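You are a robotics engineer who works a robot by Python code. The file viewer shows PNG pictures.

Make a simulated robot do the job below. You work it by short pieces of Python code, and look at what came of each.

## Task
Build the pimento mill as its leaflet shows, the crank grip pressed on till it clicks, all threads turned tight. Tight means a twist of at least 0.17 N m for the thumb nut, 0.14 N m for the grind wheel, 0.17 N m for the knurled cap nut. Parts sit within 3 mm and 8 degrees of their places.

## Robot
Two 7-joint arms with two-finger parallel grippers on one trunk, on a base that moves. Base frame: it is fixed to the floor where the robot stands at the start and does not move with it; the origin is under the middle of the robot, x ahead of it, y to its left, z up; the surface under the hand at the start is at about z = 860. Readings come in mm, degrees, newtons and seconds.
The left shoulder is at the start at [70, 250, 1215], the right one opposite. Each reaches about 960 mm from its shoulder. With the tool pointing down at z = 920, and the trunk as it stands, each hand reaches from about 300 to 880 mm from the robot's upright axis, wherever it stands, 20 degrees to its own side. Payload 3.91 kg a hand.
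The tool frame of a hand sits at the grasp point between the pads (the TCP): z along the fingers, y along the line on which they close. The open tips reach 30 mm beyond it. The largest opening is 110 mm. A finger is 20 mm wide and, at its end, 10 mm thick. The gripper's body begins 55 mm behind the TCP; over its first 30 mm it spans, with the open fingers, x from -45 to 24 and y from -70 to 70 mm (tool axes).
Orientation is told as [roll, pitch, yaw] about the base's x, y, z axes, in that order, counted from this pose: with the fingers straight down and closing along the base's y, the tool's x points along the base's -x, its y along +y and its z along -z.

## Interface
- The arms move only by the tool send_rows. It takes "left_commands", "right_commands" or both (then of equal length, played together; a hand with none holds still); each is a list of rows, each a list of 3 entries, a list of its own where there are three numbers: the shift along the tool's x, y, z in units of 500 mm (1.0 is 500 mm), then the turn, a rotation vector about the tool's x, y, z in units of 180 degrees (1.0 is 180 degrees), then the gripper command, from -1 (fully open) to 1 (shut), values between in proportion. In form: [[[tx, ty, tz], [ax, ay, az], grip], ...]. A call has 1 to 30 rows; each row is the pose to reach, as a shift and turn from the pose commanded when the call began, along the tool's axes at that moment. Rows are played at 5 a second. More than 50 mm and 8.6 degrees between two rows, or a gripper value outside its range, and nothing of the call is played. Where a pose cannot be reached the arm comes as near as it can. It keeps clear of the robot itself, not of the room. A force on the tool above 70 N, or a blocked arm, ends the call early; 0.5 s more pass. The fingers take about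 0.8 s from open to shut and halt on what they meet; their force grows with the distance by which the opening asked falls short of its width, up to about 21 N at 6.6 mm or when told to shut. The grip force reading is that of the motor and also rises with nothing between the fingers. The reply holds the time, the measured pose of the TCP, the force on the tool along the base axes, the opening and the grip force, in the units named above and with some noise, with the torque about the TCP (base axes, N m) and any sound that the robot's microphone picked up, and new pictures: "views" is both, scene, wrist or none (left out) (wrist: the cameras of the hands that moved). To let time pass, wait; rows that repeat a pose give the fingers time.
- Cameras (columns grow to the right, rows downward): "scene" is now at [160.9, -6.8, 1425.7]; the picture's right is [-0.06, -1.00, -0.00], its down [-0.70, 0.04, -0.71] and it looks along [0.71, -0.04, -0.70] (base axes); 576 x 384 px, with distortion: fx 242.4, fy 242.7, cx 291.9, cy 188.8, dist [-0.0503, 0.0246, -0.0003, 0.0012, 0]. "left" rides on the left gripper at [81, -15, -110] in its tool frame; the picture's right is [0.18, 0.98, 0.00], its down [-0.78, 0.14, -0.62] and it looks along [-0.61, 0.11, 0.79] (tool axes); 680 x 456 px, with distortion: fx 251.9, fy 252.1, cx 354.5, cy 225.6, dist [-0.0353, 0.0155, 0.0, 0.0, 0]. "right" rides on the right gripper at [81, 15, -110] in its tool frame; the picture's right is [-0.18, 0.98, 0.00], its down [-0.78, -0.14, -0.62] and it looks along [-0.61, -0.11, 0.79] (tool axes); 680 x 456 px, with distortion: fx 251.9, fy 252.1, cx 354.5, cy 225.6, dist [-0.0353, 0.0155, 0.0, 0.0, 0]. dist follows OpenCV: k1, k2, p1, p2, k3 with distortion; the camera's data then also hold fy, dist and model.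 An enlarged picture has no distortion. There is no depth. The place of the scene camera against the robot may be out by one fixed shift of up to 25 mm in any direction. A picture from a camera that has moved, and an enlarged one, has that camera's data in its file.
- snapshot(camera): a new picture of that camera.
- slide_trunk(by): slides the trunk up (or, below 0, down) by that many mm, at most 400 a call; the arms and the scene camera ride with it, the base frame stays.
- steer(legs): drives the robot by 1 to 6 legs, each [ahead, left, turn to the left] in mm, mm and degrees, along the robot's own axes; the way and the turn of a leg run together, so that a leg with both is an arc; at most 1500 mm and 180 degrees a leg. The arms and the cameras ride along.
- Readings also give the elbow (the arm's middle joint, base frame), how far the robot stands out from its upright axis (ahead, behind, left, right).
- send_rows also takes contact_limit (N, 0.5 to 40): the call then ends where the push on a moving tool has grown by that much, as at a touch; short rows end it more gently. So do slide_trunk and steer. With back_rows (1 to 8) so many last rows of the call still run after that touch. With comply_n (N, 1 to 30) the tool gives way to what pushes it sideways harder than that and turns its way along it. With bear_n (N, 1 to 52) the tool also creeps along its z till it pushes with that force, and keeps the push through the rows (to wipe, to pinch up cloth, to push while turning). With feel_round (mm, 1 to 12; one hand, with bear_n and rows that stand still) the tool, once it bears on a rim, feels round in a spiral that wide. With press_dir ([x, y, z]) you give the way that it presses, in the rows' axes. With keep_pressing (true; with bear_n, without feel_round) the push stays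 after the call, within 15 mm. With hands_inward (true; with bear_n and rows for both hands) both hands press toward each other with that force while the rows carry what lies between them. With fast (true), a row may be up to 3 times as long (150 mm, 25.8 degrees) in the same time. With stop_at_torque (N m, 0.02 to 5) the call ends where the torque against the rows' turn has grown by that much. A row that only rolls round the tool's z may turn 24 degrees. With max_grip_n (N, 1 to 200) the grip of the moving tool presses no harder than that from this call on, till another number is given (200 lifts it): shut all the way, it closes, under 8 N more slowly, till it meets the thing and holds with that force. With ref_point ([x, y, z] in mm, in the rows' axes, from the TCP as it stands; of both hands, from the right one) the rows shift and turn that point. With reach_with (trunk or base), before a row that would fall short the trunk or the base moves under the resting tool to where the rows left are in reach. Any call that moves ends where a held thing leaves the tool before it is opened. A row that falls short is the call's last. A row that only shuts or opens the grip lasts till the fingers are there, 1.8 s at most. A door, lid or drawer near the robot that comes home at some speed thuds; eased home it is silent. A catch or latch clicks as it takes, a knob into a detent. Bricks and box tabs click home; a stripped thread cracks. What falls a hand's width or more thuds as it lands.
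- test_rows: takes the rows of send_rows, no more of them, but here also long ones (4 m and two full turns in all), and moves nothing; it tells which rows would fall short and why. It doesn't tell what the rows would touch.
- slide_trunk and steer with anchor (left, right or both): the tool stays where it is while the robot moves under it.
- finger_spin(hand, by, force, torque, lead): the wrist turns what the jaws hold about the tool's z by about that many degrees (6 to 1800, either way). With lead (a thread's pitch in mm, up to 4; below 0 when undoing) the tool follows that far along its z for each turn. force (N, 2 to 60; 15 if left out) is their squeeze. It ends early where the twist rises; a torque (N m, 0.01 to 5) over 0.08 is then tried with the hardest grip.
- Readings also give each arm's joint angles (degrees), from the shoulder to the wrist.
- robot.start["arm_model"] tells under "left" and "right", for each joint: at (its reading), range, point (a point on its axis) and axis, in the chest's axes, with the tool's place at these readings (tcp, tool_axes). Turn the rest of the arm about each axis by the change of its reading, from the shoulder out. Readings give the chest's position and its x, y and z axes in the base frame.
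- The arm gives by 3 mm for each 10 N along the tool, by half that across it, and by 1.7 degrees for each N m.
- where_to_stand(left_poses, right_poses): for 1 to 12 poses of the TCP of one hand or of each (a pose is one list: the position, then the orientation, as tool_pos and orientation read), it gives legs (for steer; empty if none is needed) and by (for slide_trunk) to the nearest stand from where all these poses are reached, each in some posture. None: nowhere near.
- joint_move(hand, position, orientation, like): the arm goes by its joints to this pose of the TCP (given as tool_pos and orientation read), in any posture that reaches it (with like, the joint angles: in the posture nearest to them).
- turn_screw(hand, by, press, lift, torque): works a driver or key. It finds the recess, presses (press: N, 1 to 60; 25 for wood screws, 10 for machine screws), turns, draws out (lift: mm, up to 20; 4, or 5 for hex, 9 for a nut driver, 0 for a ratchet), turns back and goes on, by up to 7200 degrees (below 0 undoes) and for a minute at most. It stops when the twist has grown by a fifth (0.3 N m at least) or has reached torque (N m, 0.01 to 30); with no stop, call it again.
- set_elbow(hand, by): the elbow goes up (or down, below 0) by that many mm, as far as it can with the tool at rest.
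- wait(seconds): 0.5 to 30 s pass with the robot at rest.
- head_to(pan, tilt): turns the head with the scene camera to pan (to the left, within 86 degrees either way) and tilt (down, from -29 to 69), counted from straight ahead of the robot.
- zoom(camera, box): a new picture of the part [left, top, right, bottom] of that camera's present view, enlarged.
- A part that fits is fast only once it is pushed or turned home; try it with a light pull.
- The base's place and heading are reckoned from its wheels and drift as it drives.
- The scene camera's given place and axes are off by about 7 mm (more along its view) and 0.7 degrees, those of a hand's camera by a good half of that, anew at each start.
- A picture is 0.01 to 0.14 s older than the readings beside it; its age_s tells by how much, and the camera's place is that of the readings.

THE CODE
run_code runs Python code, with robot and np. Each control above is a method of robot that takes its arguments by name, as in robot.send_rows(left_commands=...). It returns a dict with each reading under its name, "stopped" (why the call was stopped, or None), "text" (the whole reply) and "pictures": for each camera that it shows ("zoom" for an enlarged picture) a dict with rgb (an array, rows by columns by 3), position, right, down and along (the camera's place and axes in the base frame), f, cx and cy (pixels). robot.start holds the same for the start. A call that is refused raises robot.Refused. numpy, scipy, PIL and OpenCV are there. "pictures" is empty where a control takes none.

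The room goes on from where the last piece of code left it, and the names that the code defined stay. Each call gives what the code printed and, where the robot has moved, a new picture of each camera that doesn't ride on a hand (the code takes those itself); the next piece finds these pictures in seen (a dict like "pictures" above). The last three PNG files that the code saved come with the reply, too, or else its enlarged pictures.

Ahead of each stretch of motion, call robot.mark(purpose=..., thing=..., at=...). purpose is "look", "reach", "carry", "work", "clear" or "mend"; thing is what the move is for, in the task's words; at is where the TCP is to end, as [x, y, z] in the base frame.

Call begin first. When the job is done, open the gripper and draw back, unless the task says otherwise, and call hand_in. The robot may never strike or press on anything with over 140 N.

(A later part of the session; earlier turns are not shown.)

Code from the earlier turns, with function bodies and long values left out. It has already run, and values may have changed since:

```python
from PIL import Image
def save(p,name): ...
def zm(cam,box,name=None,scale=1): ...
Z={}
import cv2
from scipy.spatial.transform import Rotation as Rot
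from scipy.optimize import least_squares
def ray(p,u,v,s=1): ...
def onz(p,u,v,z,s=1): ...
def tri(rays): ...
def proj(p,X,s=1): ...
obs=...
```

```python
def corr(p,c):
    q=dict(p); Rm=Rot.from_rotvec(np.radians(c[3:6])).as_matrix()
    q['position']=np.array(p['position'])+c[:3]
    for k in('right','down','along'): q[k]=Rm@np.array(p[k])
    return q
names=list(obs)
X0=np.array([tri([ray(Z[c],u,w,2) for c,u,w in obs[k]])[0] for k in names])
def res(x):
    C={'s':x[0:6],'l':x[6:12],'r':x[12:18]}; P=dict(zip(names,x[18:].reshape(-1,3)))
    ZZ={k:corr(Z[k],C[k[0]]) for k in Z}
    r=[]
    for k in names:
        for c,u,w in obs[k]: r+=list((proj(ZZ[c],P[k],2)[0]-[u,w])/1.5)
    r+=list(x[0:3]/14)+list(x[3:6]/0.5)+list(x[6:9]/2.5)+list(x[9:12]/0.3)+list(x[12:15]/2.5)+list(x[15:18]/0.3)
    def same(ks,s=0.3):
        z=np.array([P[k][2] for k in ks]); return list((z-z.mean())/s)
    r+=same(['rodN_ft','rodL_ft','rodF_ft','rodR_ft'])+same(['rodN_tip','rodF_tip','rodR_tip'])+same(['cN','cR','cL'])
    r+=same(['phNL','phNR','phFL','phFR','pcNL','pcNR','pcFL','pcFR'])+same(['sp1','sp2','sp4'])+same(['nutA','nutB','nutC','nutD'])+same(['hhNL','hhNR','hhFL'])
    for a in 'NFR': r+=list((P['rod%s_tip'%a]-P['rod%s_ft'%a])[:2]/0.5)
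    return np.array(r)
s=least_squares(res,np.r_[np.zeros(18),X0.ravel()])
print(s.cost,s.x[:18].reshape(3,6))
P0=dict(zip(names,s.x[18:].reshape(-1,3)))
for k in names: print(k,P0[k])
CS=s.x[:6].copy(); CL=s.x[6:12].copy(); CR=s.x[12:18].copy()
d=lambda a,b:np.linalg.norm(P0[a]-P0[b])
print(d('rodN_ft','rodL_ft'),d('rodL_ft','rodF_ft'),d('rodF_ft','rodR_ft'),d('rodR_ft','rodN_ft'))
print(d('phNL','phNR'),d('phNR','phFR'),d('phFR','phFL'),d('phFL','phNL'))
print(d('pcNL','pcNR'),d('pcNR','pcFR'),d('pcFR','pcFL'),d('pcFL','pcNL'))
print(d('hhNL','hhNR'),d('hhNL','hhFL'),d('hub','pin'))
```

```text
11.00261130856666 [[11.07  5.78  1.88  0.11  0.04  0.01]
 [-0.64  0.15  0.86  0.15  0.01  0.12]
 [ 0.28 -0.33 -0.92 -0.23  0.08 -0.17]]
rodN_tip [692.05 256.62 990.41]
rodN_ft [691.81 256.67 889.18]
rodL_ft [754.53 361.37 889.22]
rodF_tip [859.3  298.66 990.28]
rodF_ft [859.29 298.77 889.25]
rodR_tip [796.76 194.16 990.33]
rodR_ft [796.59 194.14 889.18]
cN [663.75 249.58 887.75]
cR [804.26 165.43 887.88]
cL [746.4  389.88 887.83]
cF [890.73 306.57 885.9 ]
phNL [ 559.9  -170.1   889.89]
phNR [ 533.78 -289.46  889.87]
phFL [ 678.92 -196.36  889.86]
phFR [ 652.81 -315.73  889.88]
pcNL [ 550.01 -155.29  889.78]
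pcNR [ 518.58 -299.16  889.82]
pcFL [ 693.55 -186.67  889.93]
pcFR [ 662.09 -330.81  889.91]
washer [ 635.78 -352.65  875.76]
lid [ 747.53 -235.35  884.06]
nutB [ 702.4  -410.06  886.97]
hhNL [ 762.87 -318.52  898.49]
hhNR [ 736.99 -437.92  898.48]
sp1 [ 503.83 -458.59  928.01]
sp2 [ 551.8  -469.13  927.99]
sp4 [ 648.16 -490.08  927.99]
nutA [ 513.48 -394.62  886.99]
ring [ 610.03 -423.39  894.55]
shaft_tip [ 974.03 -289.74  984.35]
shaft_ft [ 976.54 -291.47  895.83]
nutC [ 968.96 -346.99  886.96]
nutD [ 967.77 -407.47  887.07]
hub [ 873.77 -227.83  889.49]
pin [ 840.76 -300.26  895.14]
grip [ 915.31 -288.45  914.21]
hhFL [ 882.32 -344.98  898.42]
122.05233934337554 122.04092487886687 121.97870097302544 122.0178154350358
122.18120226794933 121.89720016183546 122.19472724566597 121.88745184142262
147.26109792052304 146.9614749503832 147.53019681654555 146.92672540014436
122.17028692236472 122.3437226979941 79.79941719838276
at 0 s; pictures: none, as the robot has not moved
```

```python
S0=robot.snapshot(camera='scene')['pictures']['scene']
Image.fromarray(S0['rgb']).resize((1728,1152),Image.LANCZOS).save('a.png')
Z['s6']=zm('scene',[170,0,576,190],'b.png',2.5)
```

```text
at 0 s; pictures: a.png, b.png
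```

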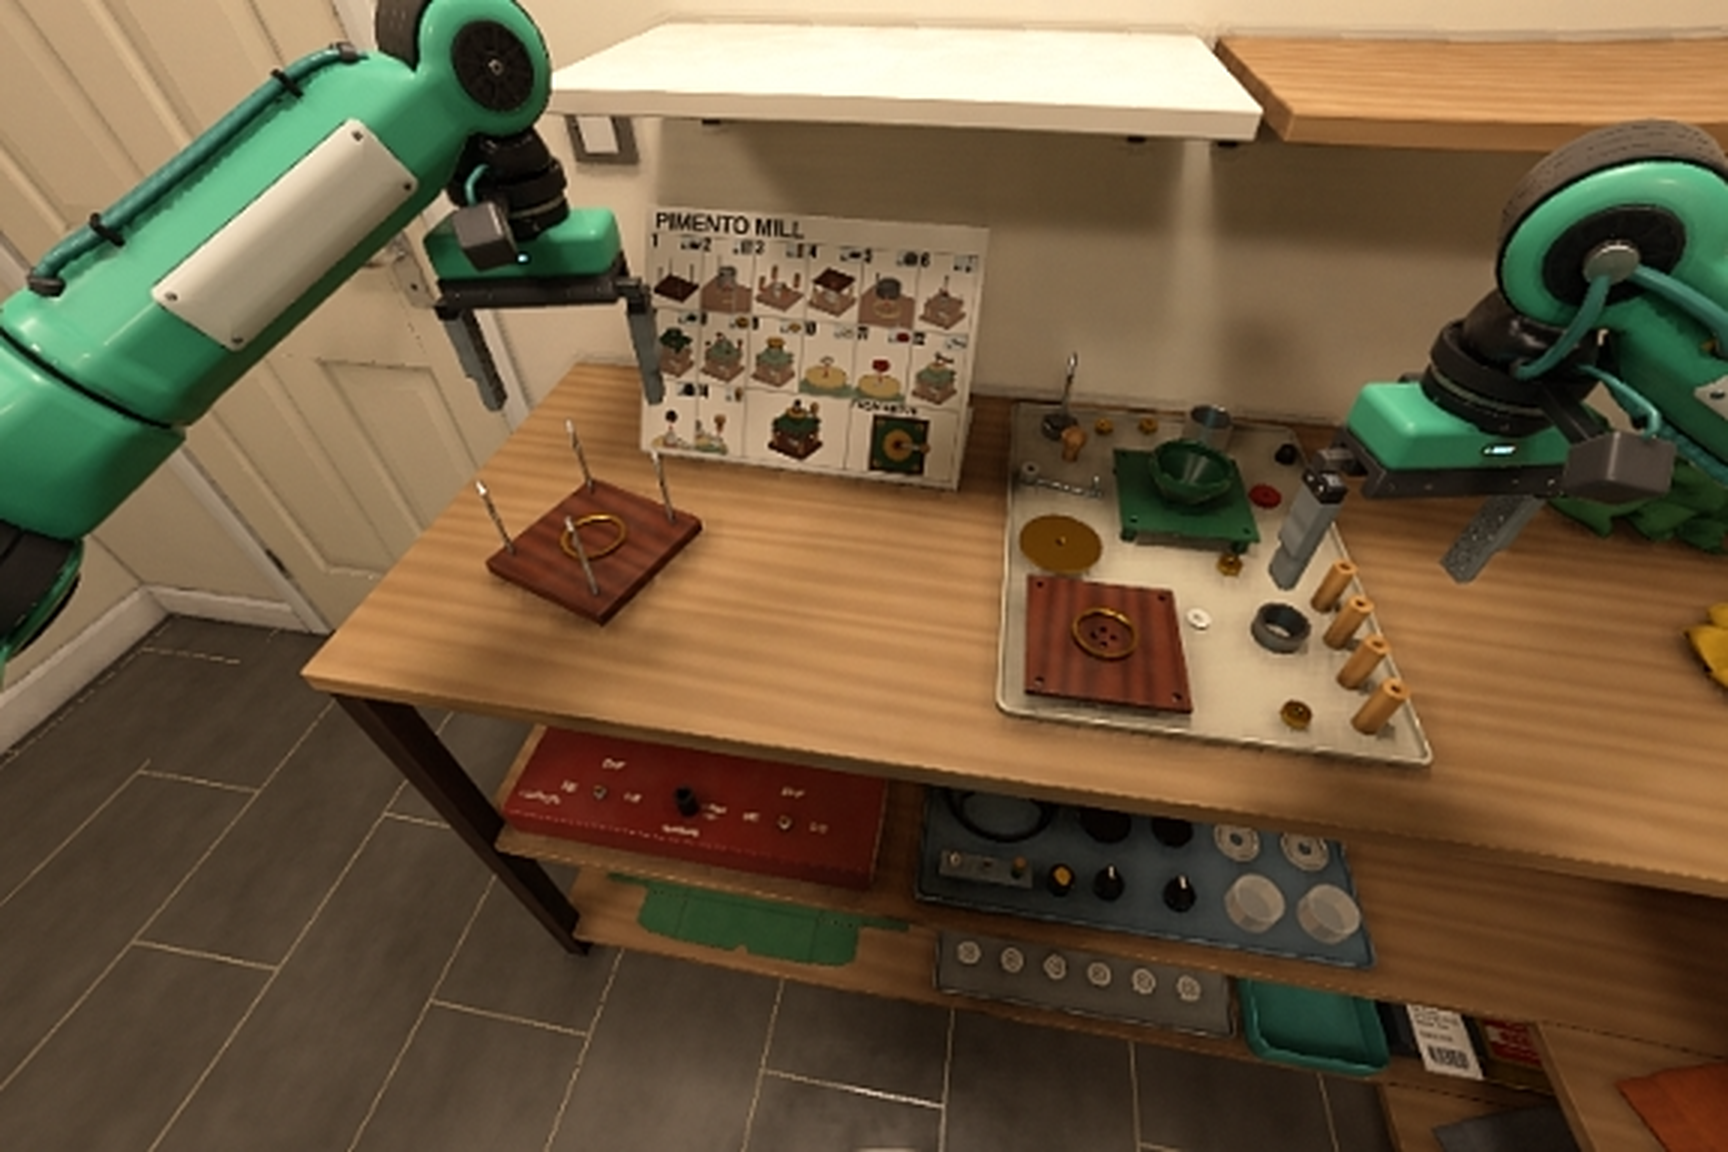

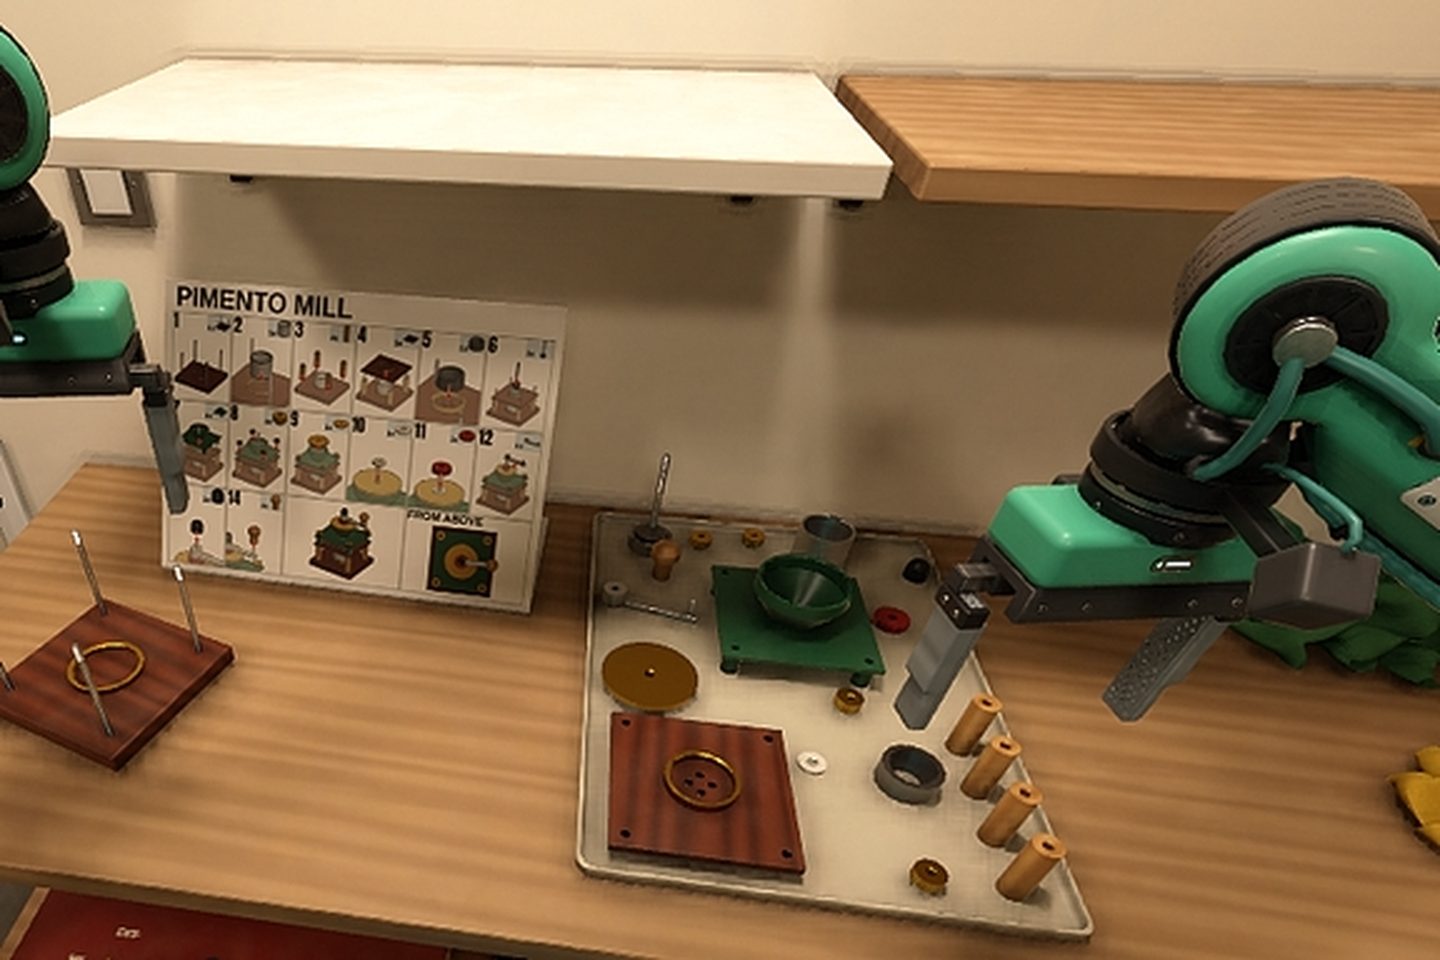

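```python
Sc=corr(S0,CS); s6=corr(Z['s6'],CS)
zt=869
for n,uv in dict(fl=(303,672),f2=(1000,772),f3=(1700,880),bl=(580,362),b2=(1000,398),b3=(1350,428),leafL=(641,450),leafR=(958,489)).items(): print(n,onz(Sc,*uv,zt,3))
for n,uv in dict(tNL=(999,708),tNR=(1432,764),tFL=(1012,402),tFR=(1297,427)).items(): print(n,onz(Sc,*uv,880,3))
a=onz(Sc,580,362,zt,3);b=onz(Sc,1350,428,zt,3)
t=(b-a)/np.linalg.norm(b-a); nw=np.array([-t[1],t[0],0]); print('wall normal',nw,np.degrees(np.arctan2(nw[1],nw[0])),nw@a)
def onwall(p,u,v,s,off=0):
    o,d=ray(p,u,v,s); return o+d*((nw@a-off)-nw@o)/(nw@d)
for uv in [(185,59),(815,73),(843,77),(1430,88)]: print('shelf back',onwall(s6,*uv,2.5))
zs=onwall(s6,815,73,2.5)[2]
for uv in [(45,135),(891,165)]:
    X=onz(s6,*uv,zs,2.5); print('white front',X,nw@a-nw@X)
zs2=onwall(s6,843,77,2.5)[2]
for uv in [(928,168),(1300,176)]:
    X=onz(s6,*uv,zs2,2.5); print('wood front',X,nw@a-nw@X)
X=onz(s6,891,165,zs,2.5); print('white under',onwall(s6,884,198,2.5,nw@a-nw@X))
X=onz(s6,928,168,zs2,2.5); print('wood under',onwall(s6,919,199,2.5,nw@a-nw@X))
for k in ['shaft_tip','nutC','nutD','grip','hub','rodF_tip']: print(k,nw@a-nw@P0[k])
s2=corr(Z['s2'],CS)
print('cup top',onz(s2,498,162,920,2),'cap',onz(s2,806,285,893,2),'wheel',onz(s2,716,463,881,2))
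```

```text
fl [622.43 536.83 869.  ]
f2 [ 481.61 -122.24  869.  ]
f3 [ 357.87 -642.8   869.  ]
bl [1214.    404.75  869.  ]
b2 [1068.56 -226.26  869.  ]
b3 [ 969.42 -696.49  869.  ]
leafL [971.81 266.7  869.  ]
leafR [ 865.41 -138.    869.  ]
tNL [ 538.87 -130.01  880.  ]
tNR [ 458.81 -489.75  880.  ]
tFL [1039.7  -236.71  880.  ]
tFR [ 959.51 -610.88  880.  ]
wall normal [ 0.98 -0.22  0.  ] -12.522133685307386 1097.364949605923
shelf back [1163.79  178.68 1302.  ]
shelf back [1041.29 -372.88 1302.98]
shelf back [1036.16 -395.95 1300.71]
shelf back [ 940.13 -828.35 1302.95]
white front [ 845.34  220.97 1302.98] 320.0404413266308
white front [ 731.46 -300.19 1302.98] 318.2189949208065
wood front [ 733.3  -324.34 1300.71] 311.19014089461643
wood front [ 701.59 -528.51 1300.71] 297.87690102329896
white under [ 731.   -302.27 1285.9 ]
wood under [ 733.05 -325.43 1284.49]
shaft_tip 83.68852347435893
nutC 76.22106845193503
nutD 64.26602987752176
grip 141.28617558306246
hub 194.98261519044718
rodF_tip 323.2605101054012
cup top [ 926.22 -466.39  920.  ] cap [ 891.92 -561.58  893.  ] wheel [ 820.45 -504.85  881.  ]
at 0 s; pictures: none, as the robot has not moved
```

```python
robot.mark(purpose='look',thing='room between the robot base and the table',at=list(robot.start['right_tool_pos']))
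r=robot.head_to(pan=-3,tilt=69); print(r['text'])
S1=r['pictures']['scene']
Image.fromarray(S1['rgb']).resize((1728,1152),Image.LANCZOS).save('a.png')
print({k:v for k,v in S1.items() if k!='rgb'})
```

```text
time: 1.3
left_tool_pos: [654.0, 203.1, 1164.6]
left_orientation: [0.2, 0.1, 0.0]
left_ft_force: [-0.2, -0.5, 1.0]
left_ft_torque: [-0.02, 0.02, 0.03]
left_finger_gap: 109.9
left_grasp_force: 0.0
left_joint angles: [86.0, 31.9, -61.9, 84.1, 83.3, -115.4, 49.8]
left_elbow: [417.4, 446.2, 1202.2]
right_tool_pos: [479.7, -338.6, 1121.2]
right_orientation: [0.1, 0.1, 0.0]
right_ft_force: [-0.3, -0.1, 0.0]
right_ft_torque: [0.0, -0.02, 0.01]
right_finger_gap: 110.2
right_grasp_force: 0.1
right_joint angles: [69.0, 62.1, -47.6, 119.0, -87.3, 115.2, -126.2]
right_elbow: [264.0, -595.6, 1156.5]
trunk travel left (down, up): [-650.0, 290.0]
robot x, y, heading: [0.8, -2.5, 0.0]
stands out: [713.0, 290.0, 532.0, 682.0]
chest position: [4.5, -1.1, 1214.9]
chest axes: [[1.0, 0.0, -0.004], [0.0, 1.0, 0.0006], [0.004, -0.0006, 1.0]]
head pan, tilt: [-3.0, 68.7]
{'position': array([ 123.5,   -4.5, 1388.6]), 'right': array([-0.05, -1.  , -0.  ]), 'down': array([-0.93,  0.05, -0.36]), 'along': array([ 0.36, -0.02, -0.93]), 'f': 242.4, 'cx': 291.9, 'cy': 188.8, 'fy': 242.7, 'dist': array([-0.05,  0.02, -0.  ,  0.  ,  0.  ]), 'model': 'radial', 'age_s': 0.033}
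at 1 s; pictures: scene, a.png
```

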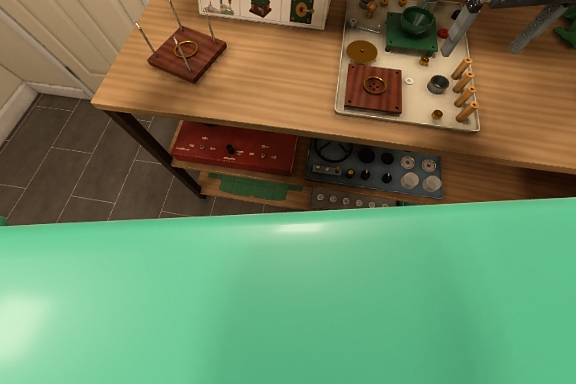

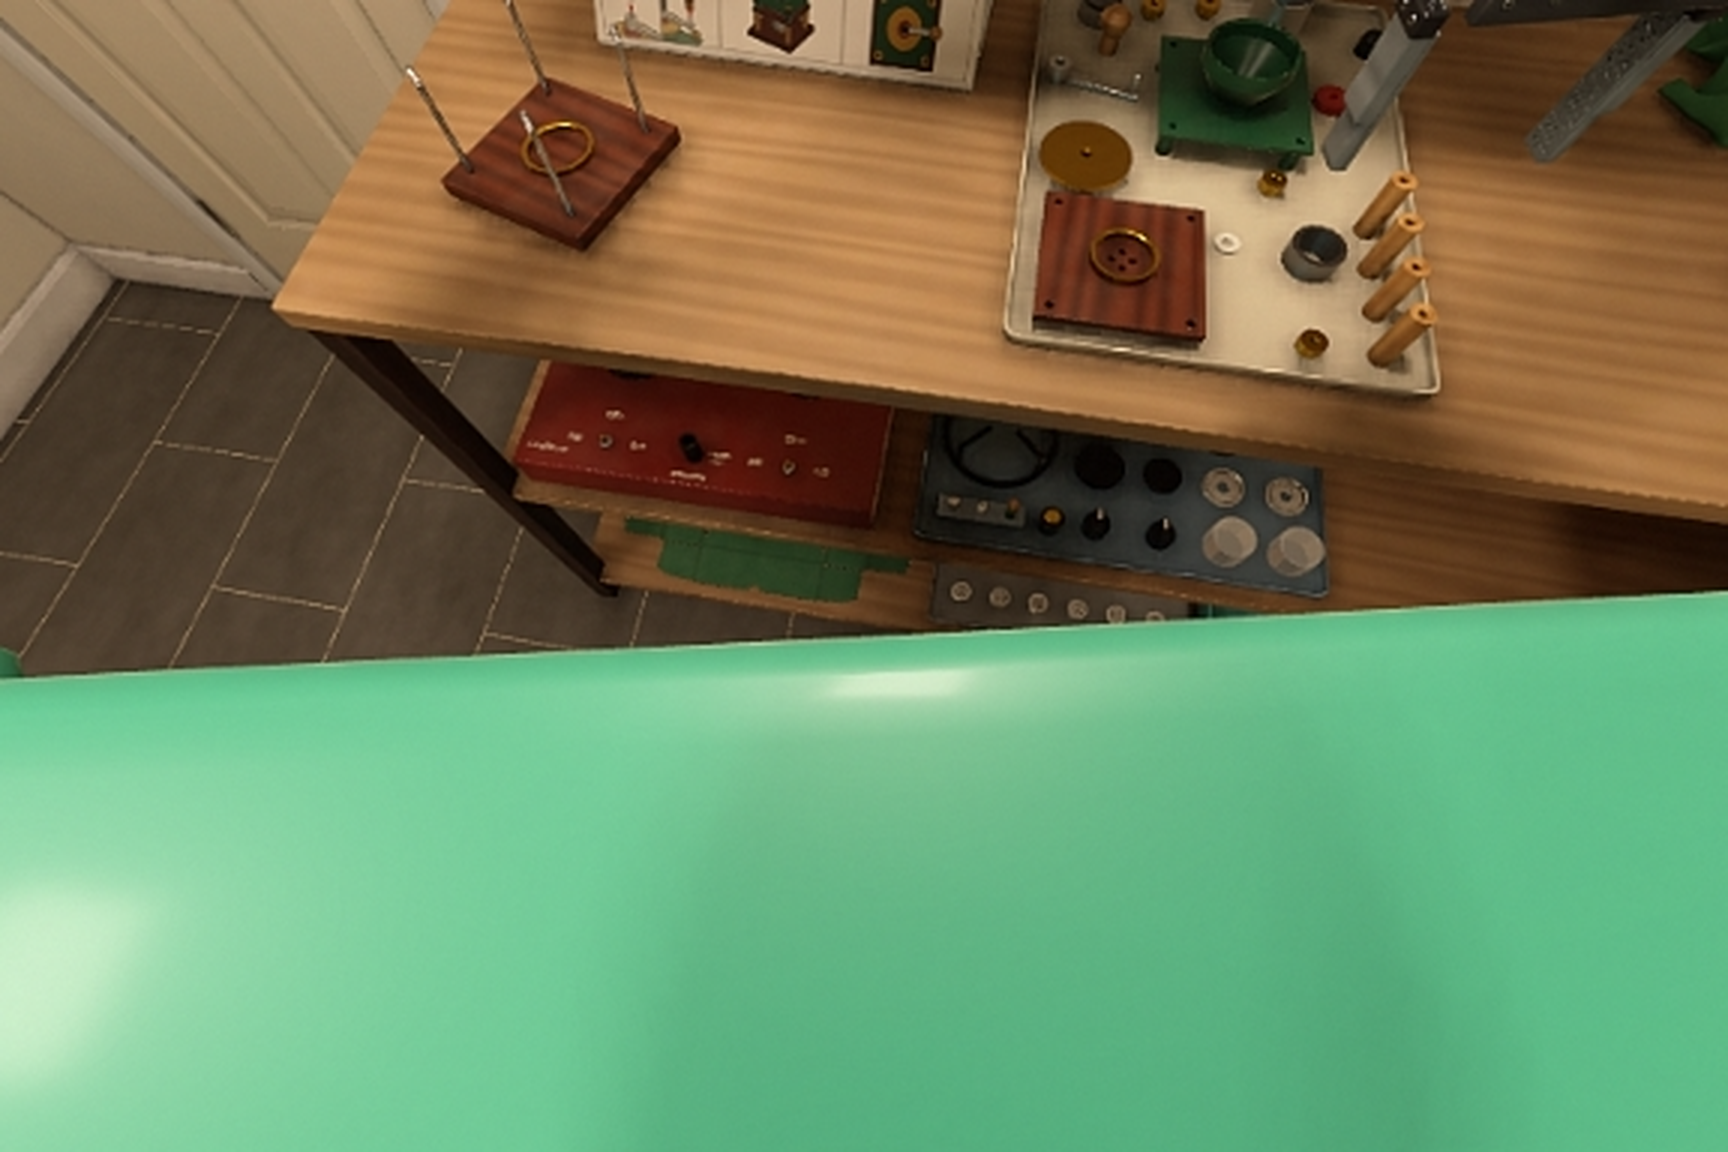

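```python
Image.fromarray(S0['rgb'][340:384,200:400]).resize((1600,352),Image.BICUBIC).save('a.png')
Z['r3']=zm('right',[0,0,340,120],'b.png',2)
AM=robot.start['arm_model']
def fk(side,q,chest=(np.zeros(3),np.eye(3))):
    m=AM[side]; Rm=np.eye(3); t=np.zeros(3); pts=[]
    for i in range(7):
        p=np.array(m['point'][i]); a=np.array(m['axis'][i]); a=a/np.linalg.norm(a)
        pts.append(Rm@p+t)
        Ri=Rot.from_rotvec(a*np.radians(q[i]-m['at'][i])).as_matrix()
        t=Rm@(p-Ri@p)+t; Rm=Rm@Ri
    c,A=chest
    return c+A@(Rm@np.array(m['tcp'])+t), A@Rm@np.array(m['tool_axes']).T, [c+A@p for p in pts]
st=robot.start
ch=(np.array(st['chest position']),np.array(st['chest axes']).T)
for sd in('left','right'):
    p,Rm,pts=fk(sd,st[sd+'_joint angles'],ch); print(p,st[sd+'_tool_pos']); print(np.array(pts))
    print(np.linalg.norm(pts[3]-pts[1]),np.linalg.norm(pts[5]-pts[3]),np.linalg.norm(p-pts[5]))
```

```text
[ 649.46  202.82 1167.1 ] [653.6, 202.8, 1164.4]
[[  69.7   174.1  1215.24]
 [  69.7   249.7  1215.19]
 [ 171.17  313.22 1208.08]
 [ 418.12  446.66 1200.29]
 [ 502.66  376.77 1249.11]
 [ 648.75  202.77 1357.1 ]
 [ 648.98  202.81 1302.1 ]]
400.5170795069171 370.49555292202075 190.0060278584799
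[ 474.39 -338.76 1124.39] [479.3, -339.0, 1121.3]
[[  69.7  -174.7  1215.24]
 [  69.7  -250.3  1215.29]
 [ 121.94 -356.43 1195.1 ]
 [ 260.79 -597.31 1155.94]
 [ 339.81 -522.81 1207.22]
 [ 473.85 -338.83 1314.39]
 [ 474.03 -338.78 1259.39]]
400.5621834488617 370.5582236633035 190.00602785652865
at 1 s; pictures: a.png, b.png
```

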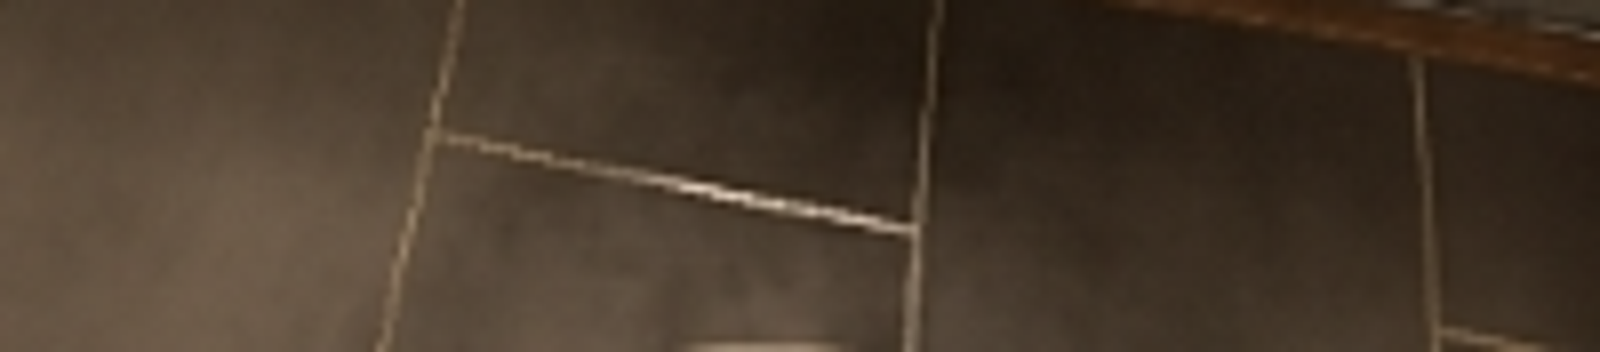

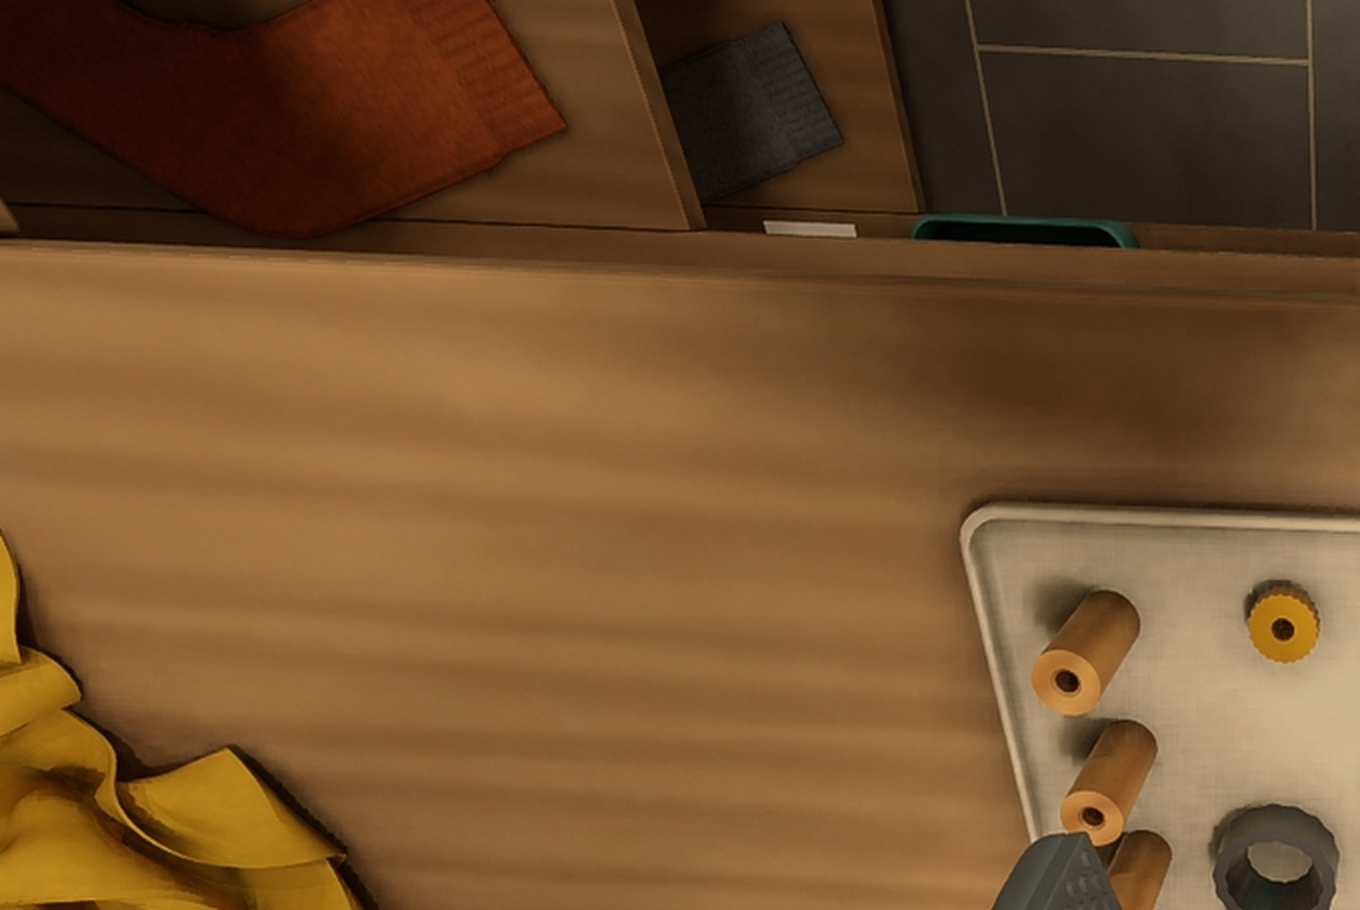

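```python
R0=np.diag([-1.,1,-1])
def RR(rpy): return Rot.from_euler('xyz',rpy,degrees=True).as_matrix()@R0
def RY(yaw): return RR([0,0,yaw])
def RPY(Rm): return Rot.from_matrix(Rm@R0.T).as_euler('xyz',degrees=True)
last={}
def upd(r):
    for k,v in r.items():
        if k not in('pictures',): last[k]=v
    return r
upd(r)
def pose(sd): return np.array(last[sd+'_tool_pos'],float),RR(last[sd+'_orientation'])
def chest(): return np.array(last['chest position'],float),np.array(last['chest axes'],float).T
def ik(sd,p,Rm,q0,ch=None,elbz=None):
    ch=ch or chest(); rg=np.array(AM[sd]['range']); q0=np.clip(q0,rg[:,0]+.1,rg[:,1]-.1)
    def f(q):
        pp,RRm,pts=fk(sd,q,ch)
        e=[pp-p,300*Rot.from_matrix(RRm@Rm.T).as_rotvec(),0.01*(q-q0)]
        if elbz is not None: e.append([0.1*(pts[3][2]-elbz)])
        return np.concatenate(e)
    s=least_squares(f,q0,bounds=(rg[:,0],rg[:,1])); return s.x,np.linalg.norm(s.fun[:6])
NW=nw.copy(); TW=np.array([-nw[1],nw[0],0]); DW=nw@a
def sd_(p): p=np.array(p); return np.array([p@TW,DW-p@NW,p[...,2]]).T
def path(p0,Rs,wps,step=45,astep=8.0,blend=40,ease=True,end_step=None):
    """wps: list of (pos,R or None). returns poses along a corner-rounded path, eased at both ends"""
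    P=[np.array(p0,float)];Q=[Rs]
    for w in wps:
        P.append(np.array(w[0],float)); Q.append(w[1] if w[1] is not None else Q[-1])
    L=[max(np.linalg.norm(P[i+1]-P[i])/step,np.degrees(Rot.from_matrix(Q[i+1]@Q[i].T).magnitude())/astep,1e-6) for i in range(len(P)-1)]
    T=np.r_[0,np.cumsum(L)]
    from scipy.spatial.transform import Slerp
    sl=Slerp(T,Rot.from_matrix(Q)); PA=np.array(P)
    lin=lambda t:np.array([np.interp(t,T,PA[:,k]) for k in range(3)])
    def at(t):
        for i in range(1,len(P)-1):
            b=min(blend/step,L[i-1]/2,L[i]/2)
            if b>0 and abs(t-T[i])<b:
                u=(t-T[i]+b)/(2*b); return (1-u)**2*lin(T[i]-b)+2*u*(1-u)*P[i]+u*u*lin(T[i]+b)
        return lin(t)
    n=max(1,int(np.ceil(T[-1])))
    w=np.r_[0.5,np.ones(max(n-1,0)),0.55,0.25] if (ease and n>=1 and T[-1]>0.25) else np.ones(n)
    ts=np.minimum(np.cumsum(w)/w.sum()*T[-1],T[-1])
    return [(at(t),sl(t).as_matrix()) for t in ts]
def g_of(gap): return float(np.clip(1-2*gap/110,-1,1))
GR={'left':-1.0,'right':-1.0}
def mkrows(p0,Rs,poses,grips):
    return [[list(map(float,Rs.T@(p-p0)/500)),list(map(float,Rot.from_matrix(Rs.T@Rm).as_rotvec()/np.pi)),float(g)] for (p,Rm),g in zip(poses,grips)]
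def show(r,sides=('right',)):
    print('t',r['time'],'stopped:',r['stopped'])
    for sd in sides: print(sd,np.array(r[sd+'_tool_pos']),np.array(r[sd+'_orientation']),'F',np.array(r[sd+'_ft_force']),'T',np.array(r[sd+'_ft_torque']),'gap',r[sd+'_finger_gap'],r[sd+'_grasp_force'],'\n   q',np.array(r[sd+'_joint angles']),'elbow',np.array(r[sd+'_elbow']))
    extra=[l for l in r['text'].split('\n') if not l.startswith(('time','left_','right_','trunk travel','robot x','stands out','chest ','head pan'))]
    if extra: print('  >>',' | '.join(extra))
# right: posture change
qr=np.array(last['right_joint angles']); qlike=qr.copy(); qlike[4]+=180; qlike[5]*=-1; qlike[6]+=180
pe=np.array([380,-450,1020.]); q1,e=ik('right',pe,RY(-30),qlike,elbz=1100); print(q1,e)
for u in np.linspace(0,1,11):
    p,Rm,pts=fk('right',qr+(q1-qr)*u,chest()); print(p,sd_(p+30*Rm[:,2]),pts[3])
# left: park
pL1=np.array([520,330,1110.]); pL2=np.array([560,290,1090.])
p0,Rs=pose('left'); ps=path(p0,Rs,[(pL1,RY(-80)),(pL2,RR([0,-45,-80]))])
print(len(ps),robot.test_rows(left_commands=mkrows(p0,Rs,ps,[-1]*len(ps)))['text'])
print(RR([0,-45,-80]))
```

```text
[ 149.44   96.5  -147.    129.07   87.07  -95.08   65.52] 1.8955197948543168
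[ 474.89 -338.63 1125.05] [-227.6   560.26 1095.05] [ 261.46 -596.96 1156.06]
[ 460.12 -270.18 1139.79] [-153.61  593.17 1111.87] [ 248.48 -607.48 1185.12]
[ 447.46 -214.87 1178.92] [ -92.88  620.48 1157.4 ] [ 230.49 -617.12 1209.11]
[ 455.38 -185.37 1234.81] [ -55.31  618.07 1222.73] [ 208.67 -625.79 1227.22]
[ 489.8  -192.44 1288.17] [ -51.8   576.46 1285.52] [ 184.38 -633.36 1238.86]
[ 539.63 -238.96 1315.16] [ -88.67  507.4  1318.19] [ 159.06 -639.72 1243.74]
[ 581.45 -313.69 1298.29] [-159.41  440.18 1300.54] [ 134.17 -644.74 1241.85]
[ 591.06 -392.02 1236.41] [-242.6   408.34 1231.23] [ 111.19 -648.29 1233.5 ]
[ 555.41 -446.73 1148.31] [-311.01  433.56 1132.01] [  91.47 -650.25 1219.29]
[ 478.36 -463.58 1066.15] [-347.84  515.14 1040.03] [  76.26 -650.52 1200.11]
[ 378.65 -450.87 1020.03] [-357.97  629.89  990.03] [  66.57 -649.03 1177.1 ]
18 every row is in reach
[[-0.12  0.98  0.12]
 [ 0.7   0.17 -0.7 ]
 [-0.71  0.   -0.71]]
at 1 s; pictures: scene
```

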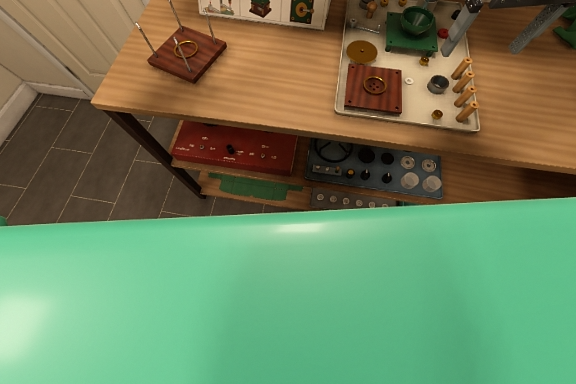

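```python
def axes0(sd):
    m=AM[sd]; Rm=np.eye(3); out=[]
    for i in range(7):
        a=np.array(m['axis'][i]);a/=np.linalg.norm(a); out.append(Rm@a); Rm=Rm@Rot.from_rotvec(a*np.radians(0-m['at'][i])).as_matrix()
    return np.array(out)
for sd in('left','right'):
    print(axes0(sd)); p,Rm,pts=fk(sd,np.zeros(7)); print(p,Rm,np.array(pts))
```

```text
[[ 0. -1.  0.]
 [ 1.  0.  0.]
 [-0.  0.  1.]
 [-0. -1.  0.]
 [-0.  0.  1.]
 [-0. -1.  0.]
 [-0.  0.  1.]]
[  69.03  250.26 -959.51] [[-1.  0.  0.]
 [ 0.  1. -0.]
 [-0. -0. -1.]] [[  65.2   175.2     0.5 ]
 [  65.15  250.8     0.45]
 [  65.61  250.7  -119.47]
 [  86.75  250.56 -399.48]
 [  67.29  250.54 -517.96]
 [  68.3   250.4  -769.51]
 [  68.52  250.4  -824.51]]
[[ 0. -1.  0.]
 [-1. -0. -0.]
 [ 0. -0. -1.]
 [ 0. -1.  0.]
 [ 0. -0. -1.]
 [ 0. -1.  0.]
 [ 0. -0. -1.]]
[  68.82 -249.76 -959.32] [[-1. -0.  0.]
 [-0.  1. -0.]
 [-0. -0. -1.]] [[  65.2  -173.6     0.7 ]
 [  65.25 -249.2     0.76]
 [  65.69 -249.23 -119.23]
 [  86.72 -249.42 -399.22]
 [  67.2  -249.45 -517.71]
 [  68.15 -249.65 -769.31]
 [  68.32 -249.69 -824.32]]
at 1 s; pictures: none, as the robot has not moved
```

```python
RG=np.array(AM['right']['range'])
def aik(sd,p,Rm,stand,psis=np.arange(-180,180,3)):
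    """stand=(x,y,heading,chest z). returns list of (psi,q,elbow) in limits, unflipped wrist"""
    A=Rot.from_euler('z',stand[2],degrees=True).as_matrix(); c=np.array([stand[0],stand[1],stand[3]])+A@[4,0,0]
    sg=1 if sd=='left' else -1
    S=np.array([65.2,250*sg,0.5]); W=A.T@(np.array(p)-190*Rm[:,2]-c); Rt=A.T@Rm
    v=W-S; L=np.linalg.norm(v); a=np.array([20,0,-400.]); b=np.array([-20,0,-370.])
    cs=(L*L-a@a-b@b)/(2*np.linalg.norm(a)*np.linalg.norm(b))
    if abs(cs)>1: return []
    q4=np.degrees(np.arccos(cs))+2.862+3.094
    R4=Rot.from_euler('y',-q4,degrees=True).as_matrix(); w0=a+R4@b; w0/=np.linalg.norm(w0)
    e0=a-(a@w0)*w0; e0/=np.linalg.norm(e0); F0=np.array([w0,e0,np.cross(w0,e0)]).T
    u=v/L; dn=np.array([0,0,-1.]); dn=dn-(dn@u)*u; dn/=np.linalg.norm(dn); ou=np.cross(u,dn)*sg
    out=[]
    for ps in psis:
        e=np.cos(np.radians(ps))*dn+np.sin(np.radians(ps))*ou
        Ru=np.array([u,e,np.cross(u,e)]).T@F0.T
        y,x,z=Rot.from_matrix(Ru).as_euler('YXZ',degrees=True)
        z1,y2,z2=Rot.from_matrix((Ru@R4).T@Rt@R0.T).as_euler('ZYZ',degrees=True)
        for (yy,xx,zz) in((y,x,z),(y+180,180-x,z+180)):
            q=(np.array([-yy,sg*xx,sg*zz,q4,sg*z1,-y2,sg*z2])+180)%360-180
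            if np.all(q>=RG[:,0]) and np.all(q<=RG[:,1]): out.append((ps,q,c+A@(S+Ru@a)))
    return out
import warnings; warnings.filterwarnings('ignore')
p0,Rs=pose('left')
for o in aik('left',p0,Rs,(0.8,-2.5,0,1215))[:3]: print(o)
T={'cup':((926,-466,915),-12.5),'cap':((892,-562,903),-12.5),'nutD':((968,-407,903),-12.5),'sp1':((504,-459,930),-100),'sp4':((648,-490,930),-100),'plate':((606,-243,920),-12.5),'nutA':((513,-395,903),-12.5),'washer':((636,-353,903),-12.5),'ring':((610,-423,910),-12.5),
'rodL':((754,361,1040),59),'rodF':((859,299,1030),59),'rodN':((692,257,950),59),'ctr_lo':((776,278,930),59),'ctr_hi':((776,278,1100),59)}
def stand_of(th,ss,dax=920,z=1215):
    s0=ss+250*np.cos(np.radians(th))-70*np.sin(np.radians(th)); xy=NW*(DW-dax)+TW*s0
    return (xy[0],xy[1],th-12.5,z)
def report(stn):
    print('stand',np.array(stn))
    for k,(p,yw) in T.items():
        o=aik('right',p,RY(yw),stn,np.arange(-30,181,3))
        if not o: print('  ',k,'none'); continue
        runs=[];
        for x in o:
            if runs and x[0]-runs[-1][-1][0]<=3 and abs(x[1][0]-runs[-1][-1][1][0])<60: runs[-1].append(x)
            else: runs.append([x])
        print('  ',k,'q4 %.0f'%o[0][1][3],' ; '.join('psi %d..%d z %.0f..%.0f q0 %s'%(r_[0][0],r_[-1][0],r_[0][2][2],r_[-1][2][2],np.round(r_[0][1]).astype(int)) for r_ in runs[:3]))
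for th,ss,z in[(30,-60,1215),(20,-100,1215),(20,-100,1300),(30,-120,1300)]: report(stand_of(th,ss,z=z))
```

```text
(np.int64(69), array([  86.92,   32.24,  -63.76,   83.28,   84.05, -114.27,   49.15]), array([ 417.86,  445.74, 1205.67]))
(np.int64(72), array([  89.  ,   33.04,  -67.19,   83.28,   86.3 , -112.21,   49.34]), array([ 415.45,  450.14, 1217.21]))
(np.int64(75), array([  91.14,   33.73,  -70.68,   83.28,   88.51, -110.15,   49.44]), array([ 412.94,  453.92, 1228.95]))
stand [ 199.49   80.16   17.5  1215.  ]
   cup q4 62 psi -30..123 z 1003..1255 q0 [  52   24   54   62  -31 -109  -33] ; psi 126..165 z 1263..1330 q0 [-66 111  31  62 117 -63  12]
   cap q4 53 psi -30..126 z 1020..1241 q0 [  51   34   59   53  -31 -104  -39] ; psi 132..165 z 1253..1298 q0 [-65 108  24  53 124 -63  -2]
   nutD q4 58 psi -30..129 z 1008..1255 q0 [  54   20   50   58  -31 -106  -26]
   sp1 q4 128 psi 57..75 z 983..1076 q0 [ -48   28   70  128   62 -113   95] ; psi 75..177 z 1076..1484 q0 [ 115  146 -110  128   71  -98  102]
   sp4 q4 110 psi 51..51 z 977..977 q0 [ -30   45   56  110   57 -114   97] ; psi 51..51 z 977..977 q0 [ 150  135 -124  110   57 -114   97] ; psi 54..54 z 989..989 q0 [ -33   46   56  110   59 -112   99]
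   plate q4 140 psi 57..81 z 970..1098 q0 [ -26   47   27  140   59 -114   53] ; psi 81..81 z 1098..1098 q0 [ 134  114 -147  140   68  -93   64] ; psi 84..84 z 1115..1115 q0 [-50  68  36 140  69 -90  65]
   nutA q4 135 psi 54..72 z 952..1042 q0 [ -44   25   60  135   56 -114   14] ; psi 72..72 z 1042..1042 q0 [ 121  147 -120  135   64  -99   23] ; psi 75..75 z 1058..1058 q0 [-62  35  60 135  65 -97  24]
   washer q4 126 psi 54..54 z 959..959 q0 [ -30   42   41  126   56 -113   30] ; psi 54..54 z 959..959 q0 [ 150  138 -139  126   56 -113   30] ; psi 57..57 z 973..973 q0 [ -32   44   41  126   58 -111   32]
   ring q4 122 psi 54..54 z 966..966 q0 [ -36   40   53  122   57 -113   18] ; psi 54..54 z 966..966 q0 [ 144  140 -127  122   57 -113   18] ; psi 57..57 z 980..980 q0 [ -38   41   53  122   59 -111   20]
   rodL q4 72 psi 51..162 z 1092..1422 q0 [  70   -5  -57   72   58 -114   22]
   rodF q4 63 psi 42..153 z 1081..1382 q0 [  68   -1  -47   63   47 -114    5]
   rodN q4 98 psi 51..156 z 1002..1426 q0 [  56   10  -61   98   57 -114   31]
   ctr_lo q4 82 psi 39..153 z 984..1372 q0 [  53    3  -49   82   43 -114   12]
   ctr_hi q4 82 psi 63..159 z 1148..1475 q0 [  79    9  -63   82   74 -113   26]
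stand [ 197.21   69.89    7.5  1215.  ]
   cup q4 54 psi -30..135 z 1022..1268 q0 [  58   15   45   54  -31 -106  -27]
   cap q4 47 psi -30..135 z 1037..1245 q0 [  58   25   49   47  -30 -101  -33]
   nutD q4 47 psi -30..138 z 1035..1251 q0 [  60   12   41   47  -30 -102  -19]
   sp1 q4 129 psi 57..57 z 982..982 q0 [ -39   41   54  129   62 -113  104] ; psi 57..57 z 982..982 q0 [ 141  139 -126  129   62 -113  104] ; psi 60..60 z 997..997 q0 [ -42   42   54  129   64 -111  105]
   sp4 q4 108 psi 51..69 z 978..1058 q0 [ -12   52   33  108   57 -114  103] ; psi 69..69 z 1058..1058 q0 [ 153  116 -147  108   69 -101  110] ; psi 72..72 z 1072..1072 q0 [-30  66  34 108  70 -98 111]
   plate q4 135 psi 57..108 z 973..1253 q0 [   0   53   -3  135   60 -113   59] ; psi 108..159 z 1253..1458 q0 [-58 103  34 135  77 -68  77]
   nutA q4 135 psi 54..54 z 952..952 q0 [ -34   38   42  135   56 -114   23] ; psi 54..54 z 952..952 q0 [ 146  142 -138  135   56 -114   23] ; psi 57..57 z 966..966 q0 [ -36   40   42  135   57 -112   25]
   washer q4 123 psi 51..99 z 949..1194 q0 [  -9   47   17  123   55 -115   35] ; psi 99..102 z 1194..1210 q0 [ 126   93 -146  123   77  -75   52] ; psi 105..171 z 1226..1454 q0 [ 20  93 -43 123  79 -69  53]
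   ring q4 120 psi 51..75 z 955..1070 q0 [ -18   46   32  120   55 -115   24] ; psi 75..75 z 1070..1070 q0 [ 144  117 -146  120   69  -96   34] ; psi 78..78 z 1086..1086 q0 [-40  66  35 120  70 -93  35]
   rodL q4 56 psi 39..141 z 1097..1349 q0 [  69  -23  -50   56   43 -113   10]
   rodF q4 43 psi 24..156 z 1105..1331 q0 [  70  -22  -33   43   26 -111  -10]
   rodN q4 87 psi 45..162 z 999..1412 q0 [  56   -4  -61   87   50 -114   22]
   ctr_lo q4 68 psi 21..156 z 982..1344 q0 [  50  -17  -40   68   23 -115   -3]
   ctr_hi q4 69 psi 57..165 z 1146..1447 q0 [  78   -8  -60   69   66 -114   17]
stand [ 197.21   69.89    7.5  1300.  ]
   cup q4 47 psi -30..141 z 1085..1300 q0 [ 54  16  47  47 -29 -96 -25]
   cap q4 38 psi -30..144 z 1105..1274 q0 [ 54  26  51  38 -29 -91 -31]
   nutD q4 38 psi -30..144 z 1103..1276 q0 [ 57  14  43  38 -29 -91 -17]
   sp1 q4 124 psi 42..57 z 979..1037 q0 [ -27   25   47  124   41 -115   87] ; psi 57..57 z 1037..1037 q0 [ 142  146 -136  124   51 -105   98] ; psi 60..60 z 1050..1050 q0 [ -40   36   44  124   52 -103   99]
   sp4 q4 104 psi 36..102 z 983..1258 q0 [  -6   36   33  104   37 -114   89] ; psi 102..174 z 1258..1471 q0 [ 121   99 -145  104   79  -69  116]
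   plate q4 129 psi 42..117 z 974..1320 q0 [  -9   35    2  129   39 -114   42] ; psi 126..162 z 1359..1464 q0 [-65 115  22 129  67 -49  87]
   nutA q4 128 psi 36..57 z 953..1027 q0 [ -25   19   39  128   33 -115    3] ; psi 57..57 z 1027..1027 q0 [ 144  146 -147  128   46 -102   19] ; psi 60..93 z 1040..1194 q0 [ -38   36   33  128   47 -100   21]
   washer q4 117 psi 36..114 z 959..1298 q0 [  -9   30   19  117   34 -114   18] ; psi 117..177 z 1311..1463 q0 [-64  98  26 117  74 -55  58]
   ring q4 115 psi 36..105 z 962..1261 q0 [ -13   30   31  115   35 -114    8] ; psi 105..177 z 1261..1468 q0 [ 117   99 -146  115   72  -65   41]
   rodL q4 55 psi 36..135 z 1136..1375 q0 [  61  -22  -53   55   38 -107    7]
   rodF q4 41 psi 21..150 z 1150..1359 q0 [  63  -22  -34   41   22 -104  -11]
   rodN q4 83 psi 24..156 z 1003..1427 q0 [  39  -10  -50   83   26 -114    6]
   ctr_lo q4 63 psi 3..150 z 1030..1358 q0 [  39  -23  -29   63    3 -107  -14]
   ctr_hi q4 70 psi 45..162 z 1151..1489 q0 [  66   -9  -55   70   51 -114   12]
stand [ 186.48   21.59   17.5  1300.  ]
   cup q4 61 psi -30..135 z 1051..1318 q0 [  47   17   55   61  -29 -101  -27]
   cap q4 54 psi -30..138 z 1062..1304 q0 [ 46  26  61  54 -29 -98 -34]
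   nutD q4 54 psi -30..138 z 1063..1302 q0 [ 50  15  50  54 -29 -97 -19]
   sp1 q4 130 psi 45..78 z 987..1133 q0 [ -36   17   56  130   42 -113   90] ; psi 78..78 z 1133..1133 q0 [ 119  146 -129  130   58  -90  110] ; psi 81..81 z 1149..1149 q0 [-63  36  51 130  59 -87 111]
   sp4 q4 111 psi 39..42 z 982..992 q0 [ -18   32   45  111   40 -114   93] ; psi 42..42 z 992..992 q0 [ 160  146 -136  111   42 -113   96] ; psi 45..45 z 1002..1002 q0 [ -22   36   44  111   44 -111   98]
   plate q4 134 psi 42..114 z 974..1302 q0 [ -17   32   10  134   37 -114   47] ; psi 120..168 z 1329..1466 q0 [-64 104  21 134  61 -55  93]
   nutA q4 133 psi 36..72 z 955..1092 q0 [ -30   10   47  133   31 -115    3] ; psi 72..72 z 1092..1092 q0 [ 127  147 -141  133   49  -92   30] ; psi 75..75 z 1105..1105 q0 [-55  35  38 133  50 -90  32]
   washer q4 123 psi 36..105 z 955..1255 q0 [ -18   25   29  123   34 -114   21] ; psi 108..123 z 1269..1335 q0 [ 110   99 -145  123   66  -63   62] ; psi 126..126 z 1347..1347 q0 [169  81 146 123  70 -48  69]
   ring q4 121 psi 39..51 z 966..1008 q0 [ -23   25   41  121   37 -114   12] ; psi 51..51 z 1008..1008 q0 [ 150  147 -142  121   45 -107   21] ; psi 54..54 z 1020..1020 q0 [ -32   35   37  121   47 -105   23]
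   rodL q4 54 psi 18..153 z 1116..1402 q0 [  57  -22  -35   54   19 -111    2]
   rodF q4 43 psi 0..150 z 1136..1364 q0 [  60  -23  -12   43    0 -106  -16]
   rodN q4 83 psi 24..153 z 1004..1421 q0 [  40   -6  -45   83   25 -114   10]
   ctr_lo q4 63 psi -6..147 z 1029..1355 q0 [  39  -23  -17   63   -6 -107  -16]
   ctr_hi q4 70 psi 45..156 z 1150..1482 q0 [  66   -3  -52   70   51 -114   15]
at 1 s; pictures: none, as the robot has not moved
```

```python
STN=stand_of(28,-60,920,1285); report(STN)
def go(sd,wps,gap=None,step=45,blend=40,gfrom=0.0,gto=1.0,quiet=False,test=True,start=None,**kw):
    p0,Rs=start if start is not None else pose(sd)
    ps=path(p0,Rs,wps,step=step,blend=blend)
    g0=GR[sd]; g1=g0 if gap is None else g_of(gap)
    n=len(ps); u=np.clip(((np.arange(n)+1)/n-gfrom)/max(gto-gfrom,1e-6),0,1); gs=g0+(g1-g0)*u
    if test:
        t=robot.test_rows(**{sd+'_commands':mkrows(p0,Rs,ps[:30],gs[:30])})['text']
        if 'every row is in reach' not in t: print('TEST:',t); raise RuntimeError('out of reach')
    i=0
    while i<n:
        m=min(30,n-i) if n-i<=30 else min(30,(n-i+1)//2)
        r=upd(robot.send_rows(**{sd+'_commands':mkrows(p0,Rs,ps[i:i+m],gs[i:i+m])},**kw))
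        GR[sd]=float(gs[i+m-1]); p0,Rs=ps[i+m-1]; i+=m
        if r['stopped']: break
    if not quiet: show(r,(sd,))
    return r
robot.mark(purpose='reach',thing='stand for the pimento mill and its tray',at=[480,-339,1191])
r=upd(robot.slide_trunk(by=70)); show(r,('left','right'))
robot.mark(purpose='clear',thing='left hand, away from the wall shelf before driving',at=[500,340,1120])
r=go('left',[((500,340,1120),RY(-85))],views='wrist')
Lp=r['pictures']['left']; Image.fromarray(Lp['rgb']).resize((1360,912),Image.LANCZOS).save('a.png')
```

```text
stand [ 200.87   86.38   15.5  1285.  ]
   cup q4 55 psi -30..135 z 1057..1301 q0 [  49   22   55   55  -29 -100  -31]
   cap q4 45 psi -30..141 z 1079..1281 q0 [ 49  33  60  45 -29 -95 -36]
   nutD q4 50 psi -30..141 z 1065..1292 q0 [ 52  19  51  50 -29 -97 -23]
   sp1 q4 123 psi 45..75 z 979..1113 q0 [ -35   21   62  123   45 -115   83] ; psi 75..75 z 1113..1113 q0 [ 120  146 -122  123   62  -92   99] ; psi 78..78 z 1129..1129 q0 [-62  35  58 123  63 -90 101]
   sp4 q4 105 psi 39..39 z 981..981 q0 [ -18   36   49  105   41 -114   86] ; psi 39..39 z 981..981 q0 [ 162  144 -131  105   41 -114   86] ; psi 42..42 z 990..990 q0 [ -20   37   49  105   43 -113   88]
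   plate q4 134 psi 45..102 z 971..1242 q0 [ -22   33   21  134   42 -114   38] ; psi 108..177 z 1272..1475 q0 [  95   94 -130  134   64  -66   73]
   nutA q4 129 psi 42..75 z 959..1098 q0 [ -33   16   53  129   39 -114    0] ; psi 75..75 z 1098..1098 q0 [ 123  146 -133  129   55  -91   21] ; psi 78..78 z 1113..1113 q0 [-59  36  47 129  57 -89  23]
   washer q4 120 psi 39..48 z 954..985 q0 [ -19   29   36  120   38 -115   15] ; psi 48..48 z 985..985 q0 [ 156  145 -146  120   44 -109   22] ; psi 51..90 z 996..1177 q0 [ -26   37   33  120   46 -107   24]
   ring q4 117 psi 39..51 z 959..1001 q0 [ -22   28   47  117   39 -115    4] ; psi 51..51 z 1001..1001 q0 [ 150  145 -136  117   48 -108   12] ; psi 54..54 z 1013..1013 q0 [ -33   36   44  117   50 -106   14]
   rodL q4 70 psi 36..159 z 1091..1447 q0 [  58  -10  -49   70   40 -114   13]
   rodF q4 61 psi 18..150 z 1083..1404 q0 [  56  -12  -29   61   20 -115   -9]
   rodN q4 95 psi 39..153 z 1005..1439 q0 [  44    5  -55   95   41 -114   20]
   ctr_lo q4 77 psi -9..150 z 985..1385 q0 [  33  -22  -16   77  -10 -114  -22]
   ctr_hi q4 83 psi 54..159 z 1148..1511 q0 [  68    5  -58   83   62 -114   21]
t 2.7 stopped: None
left [ 654.9  201.9 1234.6] [0.2 0.2 0. ] F [-0.4 -0.1  1. ] T [-0.01  0.03 -0.04] gap 109.9 0.1 
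   q [  86.2   32.   -62.2   84.1   83.5 -115.3   50. ] elbow [ 422.1  446.  1267.7]
right [ 480.1 -338.9 1191.1] [0.1 0.2 0. ] F [ 0.4  0.1 -0.4] T [0.01 0.01 0.07] gap 110.2 0.0 
   q [  69.2   62.1  -47.9  118.9  -87.1  115.1 -126.1] elbow [ 259.8 -594.4 1227.3]
t 6.3 stopped: None
left [ 499.1  341.4 1119.6] [  0.3  -0.4 -84.8] F [-0.9  0.5  1.5] T [0. 0. 0.] gap 109.9 0.1 
   q [ 82.1  67.2 -76.5 117.6  90.  -96.3 -34.9] elbow [ 242.1  611.3 1267.9]
  >> left joints allow a turn about the tool's z of: [130.0, -200.0]
at 6 s; pictures: scene, a.png
```

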